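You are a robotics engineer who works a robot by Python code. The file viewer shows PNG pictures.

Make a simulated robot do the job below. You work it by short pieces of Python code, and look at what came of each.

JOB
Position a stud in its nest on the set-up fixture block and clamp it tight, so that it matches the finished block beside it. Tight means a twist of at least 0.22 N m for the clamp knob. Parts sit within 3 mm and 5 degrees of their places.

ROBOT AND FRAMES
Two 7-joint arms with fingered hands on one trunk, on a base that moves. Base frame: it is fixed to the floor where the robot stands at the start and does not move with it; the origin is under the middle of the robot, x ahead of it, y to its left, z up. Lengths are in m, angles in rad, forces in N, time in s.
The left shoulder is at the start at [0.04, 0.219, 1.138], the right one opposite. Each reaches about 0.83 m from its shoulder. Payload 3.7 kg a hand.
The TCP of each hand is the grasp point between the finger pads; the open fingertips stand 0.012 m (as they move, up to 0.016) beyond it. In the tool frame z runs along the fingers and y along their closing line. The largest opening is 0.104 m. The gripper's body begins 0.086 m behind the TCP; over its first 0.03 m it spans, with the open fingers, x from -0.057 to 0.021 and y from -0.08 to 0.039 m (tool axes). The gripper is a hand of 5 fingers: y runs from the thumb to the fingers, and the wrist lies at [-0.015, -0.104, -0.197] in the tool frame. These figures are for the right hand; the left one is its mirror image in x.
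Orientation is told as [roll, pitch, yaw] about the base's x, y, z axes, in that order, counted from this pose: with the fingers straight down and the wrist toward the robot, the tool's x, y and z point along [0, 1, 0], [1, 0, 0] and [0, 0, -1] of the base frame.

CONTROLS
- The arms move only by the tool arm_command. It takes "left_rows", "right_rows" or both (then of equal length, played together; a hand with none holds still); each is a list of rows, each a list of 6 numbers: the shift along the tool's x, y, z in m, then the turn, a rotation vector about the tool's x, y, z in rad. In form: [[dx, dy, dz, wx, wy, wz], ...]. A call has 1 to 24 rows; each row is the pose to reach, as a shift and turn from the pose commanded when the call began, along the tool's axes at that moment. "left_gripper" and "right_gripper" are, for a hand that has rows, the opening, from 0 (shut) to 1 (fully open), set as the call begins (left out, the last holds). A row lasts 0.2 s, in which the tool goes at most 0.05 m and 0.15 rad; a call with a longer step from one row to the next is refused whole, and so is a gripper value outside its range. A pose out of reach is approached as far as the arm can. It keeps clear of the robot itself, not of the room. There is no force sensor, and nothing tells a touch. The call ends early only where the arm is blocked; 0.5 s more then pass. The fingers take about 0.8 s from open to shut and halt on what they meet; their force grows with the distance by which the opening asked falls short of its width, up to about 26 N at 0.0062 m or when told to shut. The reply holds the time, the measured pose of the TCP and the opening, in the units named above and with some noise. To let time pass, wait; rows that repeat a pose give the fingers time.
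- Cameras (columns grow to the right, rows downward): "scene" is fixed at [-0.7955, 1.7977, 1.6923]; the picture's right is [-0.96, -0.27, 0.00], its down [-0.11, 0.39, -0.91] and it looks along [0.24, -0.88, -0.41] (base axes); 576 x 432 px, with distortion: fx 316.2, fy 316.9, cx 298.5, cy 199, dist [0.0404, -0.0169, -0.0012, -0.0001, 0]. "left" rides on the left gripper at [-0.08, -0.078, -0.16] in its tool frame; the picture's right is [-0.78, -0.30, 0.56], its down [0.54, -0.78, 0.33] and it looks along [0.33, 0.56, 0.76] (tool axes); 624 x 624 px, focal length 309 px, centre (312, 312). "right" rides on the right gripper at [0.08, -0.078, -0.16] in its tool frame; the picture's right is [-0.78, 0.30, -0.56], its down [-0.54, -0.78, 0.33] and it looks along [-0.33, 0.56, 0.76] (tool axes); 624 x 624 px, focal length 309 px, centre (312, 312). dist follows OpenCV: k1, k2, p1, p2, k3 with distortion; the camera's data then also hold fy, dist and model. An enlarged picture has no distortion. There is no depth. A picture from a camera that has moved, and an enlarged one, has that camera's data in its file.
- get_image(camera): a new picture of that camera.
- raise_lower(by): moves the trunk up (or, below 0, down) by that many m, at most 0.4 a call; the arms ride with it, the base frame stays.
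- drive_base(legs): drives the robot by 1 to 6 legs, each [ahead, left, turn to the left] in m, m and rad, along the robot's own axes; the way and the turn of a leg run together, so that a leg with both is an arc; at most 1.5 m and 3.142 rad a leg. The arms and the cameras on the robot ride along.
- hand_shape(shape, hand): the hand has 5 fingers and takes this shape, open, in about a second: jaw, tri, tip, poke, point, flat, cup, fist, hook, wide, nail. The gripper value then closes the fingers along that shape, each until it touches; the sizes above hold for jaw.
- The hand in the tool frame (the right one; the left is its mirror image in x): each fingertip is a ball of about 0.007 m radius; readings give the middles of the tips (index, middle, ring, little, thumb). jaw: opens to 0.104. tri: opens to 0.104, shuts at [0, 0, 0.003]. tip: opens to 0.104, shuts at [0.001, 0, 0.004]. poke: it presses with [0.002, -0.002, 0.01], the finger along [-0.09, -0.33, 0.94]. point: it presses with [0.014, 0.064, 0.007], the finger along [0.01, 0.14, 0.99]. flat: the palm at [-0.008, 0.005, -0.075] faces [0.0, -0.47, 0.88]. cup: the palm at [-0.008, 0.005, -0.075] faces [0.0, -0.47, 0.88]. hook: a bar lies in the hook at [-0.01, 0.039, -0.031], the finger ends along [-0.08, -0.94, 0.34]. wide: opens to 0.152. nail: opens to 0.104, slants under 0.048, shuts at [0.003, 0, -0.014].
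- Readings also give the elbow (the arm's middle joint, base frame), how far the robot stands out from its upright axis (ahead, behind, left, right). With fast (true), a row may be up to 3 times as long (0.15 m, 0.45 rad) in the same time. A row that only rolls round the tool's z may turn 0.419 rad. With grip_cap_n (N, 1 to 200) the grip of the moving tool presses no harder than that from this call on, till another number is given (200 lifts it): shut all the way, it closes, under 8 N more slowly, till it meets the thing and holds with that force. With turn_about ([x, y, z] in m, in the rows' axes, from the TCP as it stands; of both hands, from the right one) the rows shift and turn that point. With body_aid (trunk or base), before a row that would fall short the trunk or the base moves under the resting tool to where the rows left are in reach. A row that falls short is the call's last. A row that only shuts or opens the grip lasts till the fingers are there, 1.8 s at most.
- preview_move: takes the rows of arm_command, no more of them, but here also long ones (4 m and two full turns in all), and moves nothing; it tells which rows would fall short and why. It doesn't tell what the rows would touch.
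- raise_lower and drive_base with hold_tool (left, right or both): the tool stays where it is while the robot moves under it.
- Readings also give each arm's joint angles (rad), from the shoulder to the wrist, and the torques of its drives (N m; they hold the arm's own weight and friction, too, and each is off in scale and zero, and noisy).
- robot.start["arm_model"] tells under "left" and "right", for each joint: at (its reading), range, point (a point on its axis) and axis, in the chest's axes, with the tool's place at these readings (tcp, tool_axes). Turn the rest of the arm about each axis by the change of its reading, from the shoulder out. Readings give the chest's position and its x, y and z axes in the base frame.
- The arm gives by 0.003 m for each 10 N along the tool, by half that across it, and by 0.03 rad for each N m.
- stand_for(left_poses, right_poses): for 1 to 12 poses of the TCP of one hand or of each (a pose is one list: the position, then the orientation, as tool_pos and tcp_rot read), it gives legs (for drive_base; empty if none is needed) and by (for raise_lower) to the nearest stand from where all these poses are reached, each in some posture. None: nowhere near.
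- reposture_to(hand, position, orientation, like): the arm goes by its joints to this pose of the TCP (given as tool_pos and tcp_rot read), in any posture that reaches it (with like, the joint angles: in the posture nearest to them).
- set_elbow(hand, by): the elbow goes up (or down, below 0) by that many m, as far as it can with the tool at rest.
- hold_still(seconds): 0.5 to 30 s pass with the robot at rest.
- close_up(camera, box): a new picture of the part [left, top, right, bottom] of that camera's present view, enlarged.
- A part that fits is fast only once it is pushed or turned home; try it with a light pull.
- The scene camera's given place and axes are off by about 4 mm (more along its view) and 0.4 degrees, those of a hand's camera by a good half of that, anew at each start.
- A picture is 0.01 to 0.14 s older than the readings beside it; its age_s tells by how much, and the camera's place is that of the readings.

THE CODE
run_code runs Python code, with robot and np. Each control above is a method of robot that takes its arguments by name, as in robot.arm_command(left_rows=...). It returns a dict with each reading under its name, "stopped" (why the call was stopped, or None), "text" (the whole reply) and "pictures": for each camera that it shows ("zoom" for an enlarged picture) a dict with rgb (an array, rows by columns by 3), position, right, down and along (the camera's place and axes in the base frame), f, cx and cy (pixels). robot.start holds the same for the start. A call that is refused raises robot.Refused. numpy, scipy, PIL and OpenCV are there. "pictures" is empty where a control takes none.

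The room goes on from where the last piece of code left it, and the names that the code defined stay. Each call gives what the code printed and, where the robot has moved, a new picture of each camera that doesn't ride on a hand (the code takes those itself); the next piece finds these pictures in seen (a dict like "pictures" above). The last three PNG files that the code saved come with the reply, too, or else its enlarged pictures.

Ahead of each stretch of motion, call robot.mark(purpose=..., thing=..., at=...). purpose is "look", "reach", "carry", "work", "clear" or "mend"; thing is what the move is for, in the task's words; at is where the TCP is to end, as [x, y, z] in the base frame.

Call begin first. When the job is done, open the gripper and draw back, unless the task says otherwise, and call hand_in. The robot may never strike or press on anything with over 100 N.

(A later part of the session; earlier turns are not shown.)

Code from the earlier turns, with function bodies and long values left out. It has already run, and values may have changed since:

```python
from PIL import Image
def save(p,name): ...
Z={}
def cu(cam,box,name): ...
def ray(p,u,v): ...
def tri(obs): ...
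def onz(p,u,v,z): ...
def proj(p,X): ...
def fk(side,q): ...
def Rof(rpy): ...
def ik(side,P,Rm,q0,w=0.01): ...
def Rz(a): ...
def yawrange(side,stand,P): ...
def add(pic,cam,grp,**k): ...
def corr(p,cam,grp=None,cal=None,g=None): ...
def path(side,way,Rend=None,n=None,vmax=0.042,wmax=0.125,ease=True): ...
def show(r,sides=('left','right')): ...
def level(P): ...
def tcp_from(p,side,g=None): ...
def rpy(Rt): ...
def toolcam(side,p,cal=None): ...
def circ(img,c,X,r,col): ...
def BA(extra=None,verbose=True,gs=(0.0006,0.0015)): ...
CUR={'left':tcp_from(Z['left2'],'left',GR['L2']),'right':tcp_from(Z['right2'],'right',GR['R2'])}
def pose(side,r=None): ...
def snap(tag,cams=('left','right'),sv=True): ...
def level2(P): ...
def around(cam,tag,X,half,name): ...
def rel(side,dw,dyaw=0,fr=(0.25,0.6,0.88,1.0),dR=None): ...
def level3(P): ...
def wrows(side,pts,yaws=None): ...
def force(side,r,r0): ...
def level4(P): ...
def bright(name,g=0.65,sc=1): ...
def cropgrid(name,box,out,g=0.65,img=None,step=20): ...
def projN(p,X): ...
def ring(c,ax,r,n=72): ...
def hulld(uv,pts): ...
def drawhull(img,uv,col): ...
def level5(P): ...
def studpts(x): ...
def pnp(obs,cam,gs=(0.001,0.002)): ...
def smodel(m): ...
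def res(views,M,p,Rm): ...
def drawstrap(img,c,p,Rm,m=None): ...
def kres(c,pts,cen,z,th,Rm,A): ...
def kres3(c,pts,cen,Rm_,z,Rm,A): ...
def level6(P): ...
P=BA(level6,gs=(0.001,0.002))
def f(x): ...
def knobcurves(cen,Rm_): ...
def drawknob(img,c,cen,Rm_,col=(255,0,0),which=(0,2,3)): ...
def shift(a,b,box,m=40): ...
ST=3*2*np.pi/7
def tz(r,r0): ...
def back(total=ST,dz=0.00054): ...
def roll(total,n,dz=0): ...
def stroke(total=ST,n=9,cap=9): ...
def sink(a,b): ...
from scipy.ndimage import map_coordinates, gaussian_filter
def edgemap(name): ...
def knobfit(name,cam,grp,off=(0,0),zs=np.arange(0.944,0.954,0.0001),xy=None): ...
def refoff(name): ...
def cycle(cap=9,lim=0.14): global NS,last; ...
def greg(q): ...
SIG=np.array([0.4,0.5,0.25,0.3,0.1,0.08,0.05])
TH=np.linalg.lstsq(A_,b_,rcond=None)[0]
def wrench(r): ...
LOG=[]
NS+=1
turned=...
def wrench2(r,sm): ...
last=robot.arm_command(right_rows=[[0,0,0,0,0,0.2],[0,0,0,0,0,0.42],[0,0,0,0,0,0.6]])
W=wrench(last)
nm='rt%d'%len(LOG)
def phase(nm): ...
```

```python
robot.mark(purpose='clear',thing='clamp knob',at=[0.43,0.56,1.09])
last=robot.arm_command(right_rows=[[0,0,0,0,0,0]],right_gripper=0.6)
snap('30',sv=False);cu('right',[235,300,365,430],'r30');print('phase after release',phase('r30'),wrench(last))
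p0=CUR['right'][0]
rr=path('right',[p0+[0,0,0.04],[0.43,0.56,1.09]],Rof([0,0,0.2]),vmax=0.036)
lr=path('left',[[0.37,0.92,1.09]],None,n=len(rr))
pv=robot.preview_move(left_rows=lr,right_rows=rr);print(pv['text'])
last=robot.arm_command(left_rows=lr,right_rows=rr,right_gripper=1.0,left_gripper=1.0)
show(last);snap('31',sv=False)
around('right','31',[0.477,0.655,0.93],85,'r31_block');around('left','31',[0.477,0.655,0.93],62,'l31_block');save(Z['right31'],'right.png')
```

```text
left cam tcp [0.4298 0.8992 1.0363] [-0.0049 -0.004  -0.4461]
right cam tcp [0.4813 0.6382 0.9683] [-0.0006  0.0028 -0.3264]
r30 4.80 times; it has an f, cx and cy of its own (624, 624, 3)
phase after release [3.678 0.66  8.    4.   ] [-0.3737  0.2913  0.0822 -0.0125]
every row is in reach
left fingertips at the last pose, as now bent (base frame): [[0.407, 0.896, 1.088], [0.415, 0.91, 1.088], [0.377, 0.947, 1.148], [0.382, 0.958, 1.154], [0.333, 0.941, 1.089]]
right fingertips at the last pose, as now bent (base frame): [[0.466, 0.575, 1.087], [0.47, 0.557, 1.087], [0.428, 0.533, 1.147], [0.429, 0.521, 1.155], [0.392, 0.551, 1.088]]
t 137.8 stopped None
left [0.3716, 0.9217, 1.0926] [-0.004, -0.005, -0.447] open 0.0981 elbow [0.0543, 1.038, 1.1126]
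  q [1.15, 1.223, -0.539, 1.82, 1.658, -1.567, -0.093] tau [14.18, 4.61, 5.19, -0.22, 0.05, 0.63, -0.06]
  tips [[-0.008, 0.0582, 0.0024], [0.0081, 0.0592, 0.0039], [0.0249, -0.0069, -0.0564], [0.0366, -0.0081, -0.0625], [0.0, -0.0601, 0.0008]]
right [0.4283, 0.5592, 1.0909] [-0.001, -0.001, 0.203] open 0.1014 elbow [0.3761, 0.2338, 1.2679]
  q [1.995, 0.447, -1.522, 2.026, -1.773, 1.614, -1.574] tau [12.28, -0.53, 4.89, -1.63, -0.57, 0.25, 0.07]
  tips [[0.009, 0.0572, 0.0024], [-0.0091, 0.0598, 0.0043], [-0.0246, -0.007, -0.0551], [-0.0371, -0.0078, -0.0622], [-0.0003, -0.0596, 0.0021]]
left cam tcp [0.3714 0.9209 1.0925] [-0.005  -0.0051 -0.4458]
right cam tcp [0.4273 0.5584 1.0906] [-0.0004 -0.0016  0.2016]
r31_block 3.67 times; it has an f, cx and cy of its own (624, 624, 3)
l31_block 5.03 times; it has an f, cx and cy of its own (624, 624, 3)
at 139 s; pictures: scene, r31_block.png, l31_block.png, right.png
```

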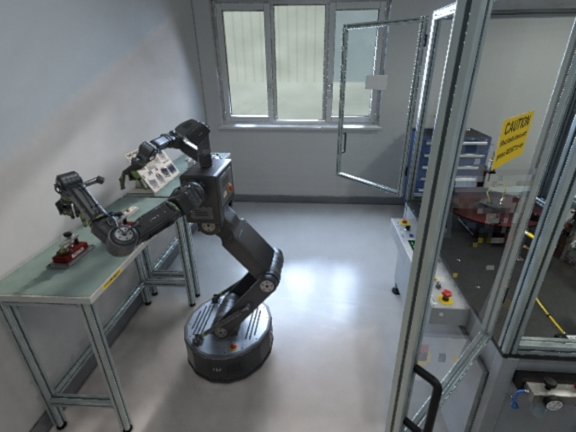

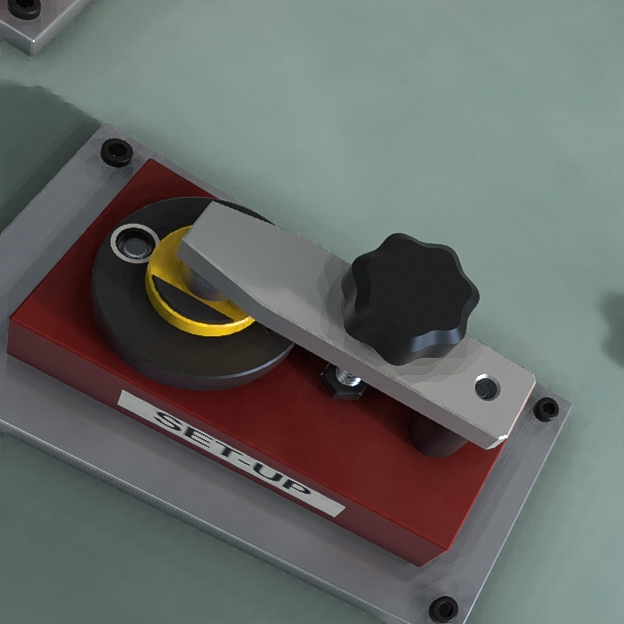

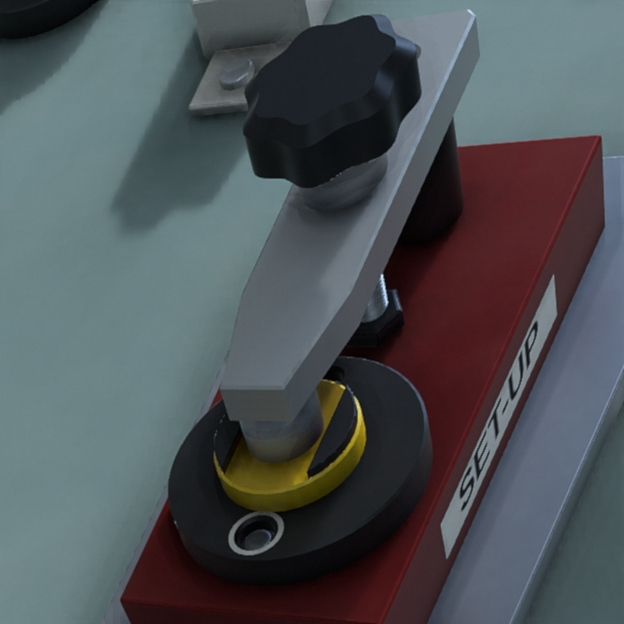

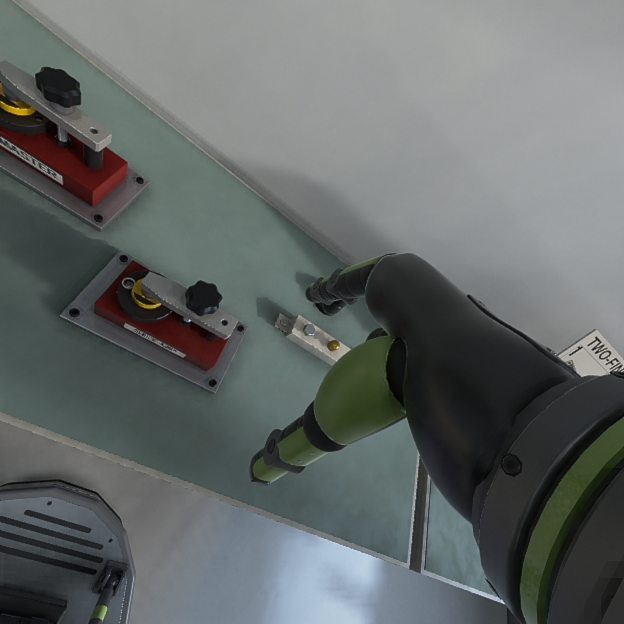

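```python
gR=pnp([('r31_block','sFL',117,151),('r31_block','sFR',547,407),('r31_block','sNR',444,609),('r31_block','bFL',150,158),('r31_block','bNL',10,319),('r31_block','bNR',447,549)],'right',gs=(0.0015,0.003))
gL=pnp([('l31_block','bFL',121,600),('l31_block','bNR',601,135),('l31_block','tab2',236,70)],'left',gs=(0.0015,0.003))
cr=corr(Z['r31_block'],'right',g=gR);cl=corr(Z['l31_block'],'left',g=gL)
F={'bush':tri([(cr,134.5,243),(cl,256,534)])[0],'n1':tri([(cr,212,202),(cl,222,388)])[0],'n2':tri([(cr,181,241),(cl,285,388)])[0],'knob':tri([(cr,417,292),(cl,320,72)])[0]}
F['heel']=onz(cr,487,386,F['n1'][2])
Mz={'bush':P['mbush'],'n1':P['mn1'],'n2':P['mn2'],'knob':P['mknob'],'heel':P['mheel']}
for n in F: print(n,'set-up',F[n]-F['bush'],'master',Mz[n]-Mz['bush'],'diff mm',np.round(1000*((F[n]-F['bush'])-(Mz[n]-Mz['bush'])),1))
print('bush',F['bush'],'pin',P['pinB'],'master bush z',P['mbush'][2])
for G in (F,Mz):
    d=(G['n1']+G['n2'])/2-G['heel'];print(np.degrees(np.arctan2(d[1],d[0])))
around('left','31',[0.69,0.497,0.87],90,'l31_rest');print()
```

```text
pnp [ 0.0011  0.0004 -0.0005 -0.0004  0.0001 -0.0007] [-0.7 -0.5 -0.   1.2  0.4 -0.4  0.4 -0.1 -0.1  0.4  0.2 -0.4]
pnp [-0.0003 -0.0007  0.0004 -0.0005 -0.0003  0.001 ] [-0.2 -0.3  0.  -0.1  0.2  0.4]
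bush set-up [0. 0. 0.] master [0. 0. 0.] diff mm [0. 0. 0.]
n1 set-up [ 0.0086 -0.0118  0.0352] master [ 0.0099 -0.0114  0.0353] diff mm [-1.3 -0.4 -0.2]
n2 set-up [-0.005  -0.0148  0.0352] master [-0.0037 -0.0142  0.0353] diff mm [-1.3 -0.7 -0.1]
knob set-up [ 0.0145 -0.0666  0.0647] master [ 0.0146 -0.0659  0.0645] diff mm [-0.2 -0.6  0.2]
heel set-up [ 0.0217 -0.0978  0.0352] master [ 0.0221 -0.0974  0.0354] diff mm [-0.4 -0.4 -0.2]
bush [0.4657 0.7025 0.912 ] pin [0.4656 0.7024 0.909 ] master bush z 0.9124287360757585
103.26196413215226
102.65266447737453
l31_rest 3.47 times; it has an f, cx and cy of its own (624, 624, 3)
at 141 s; pictures: l31_rest.png
```

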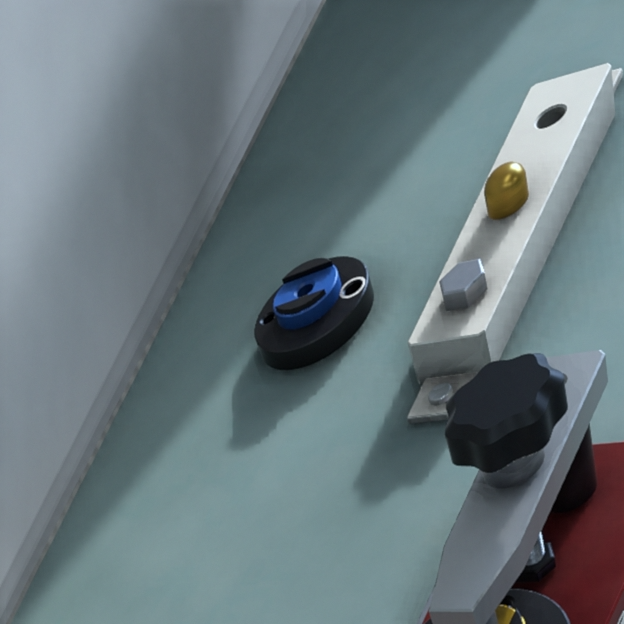

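Request:
hand_in()

```text
Handed in.
```

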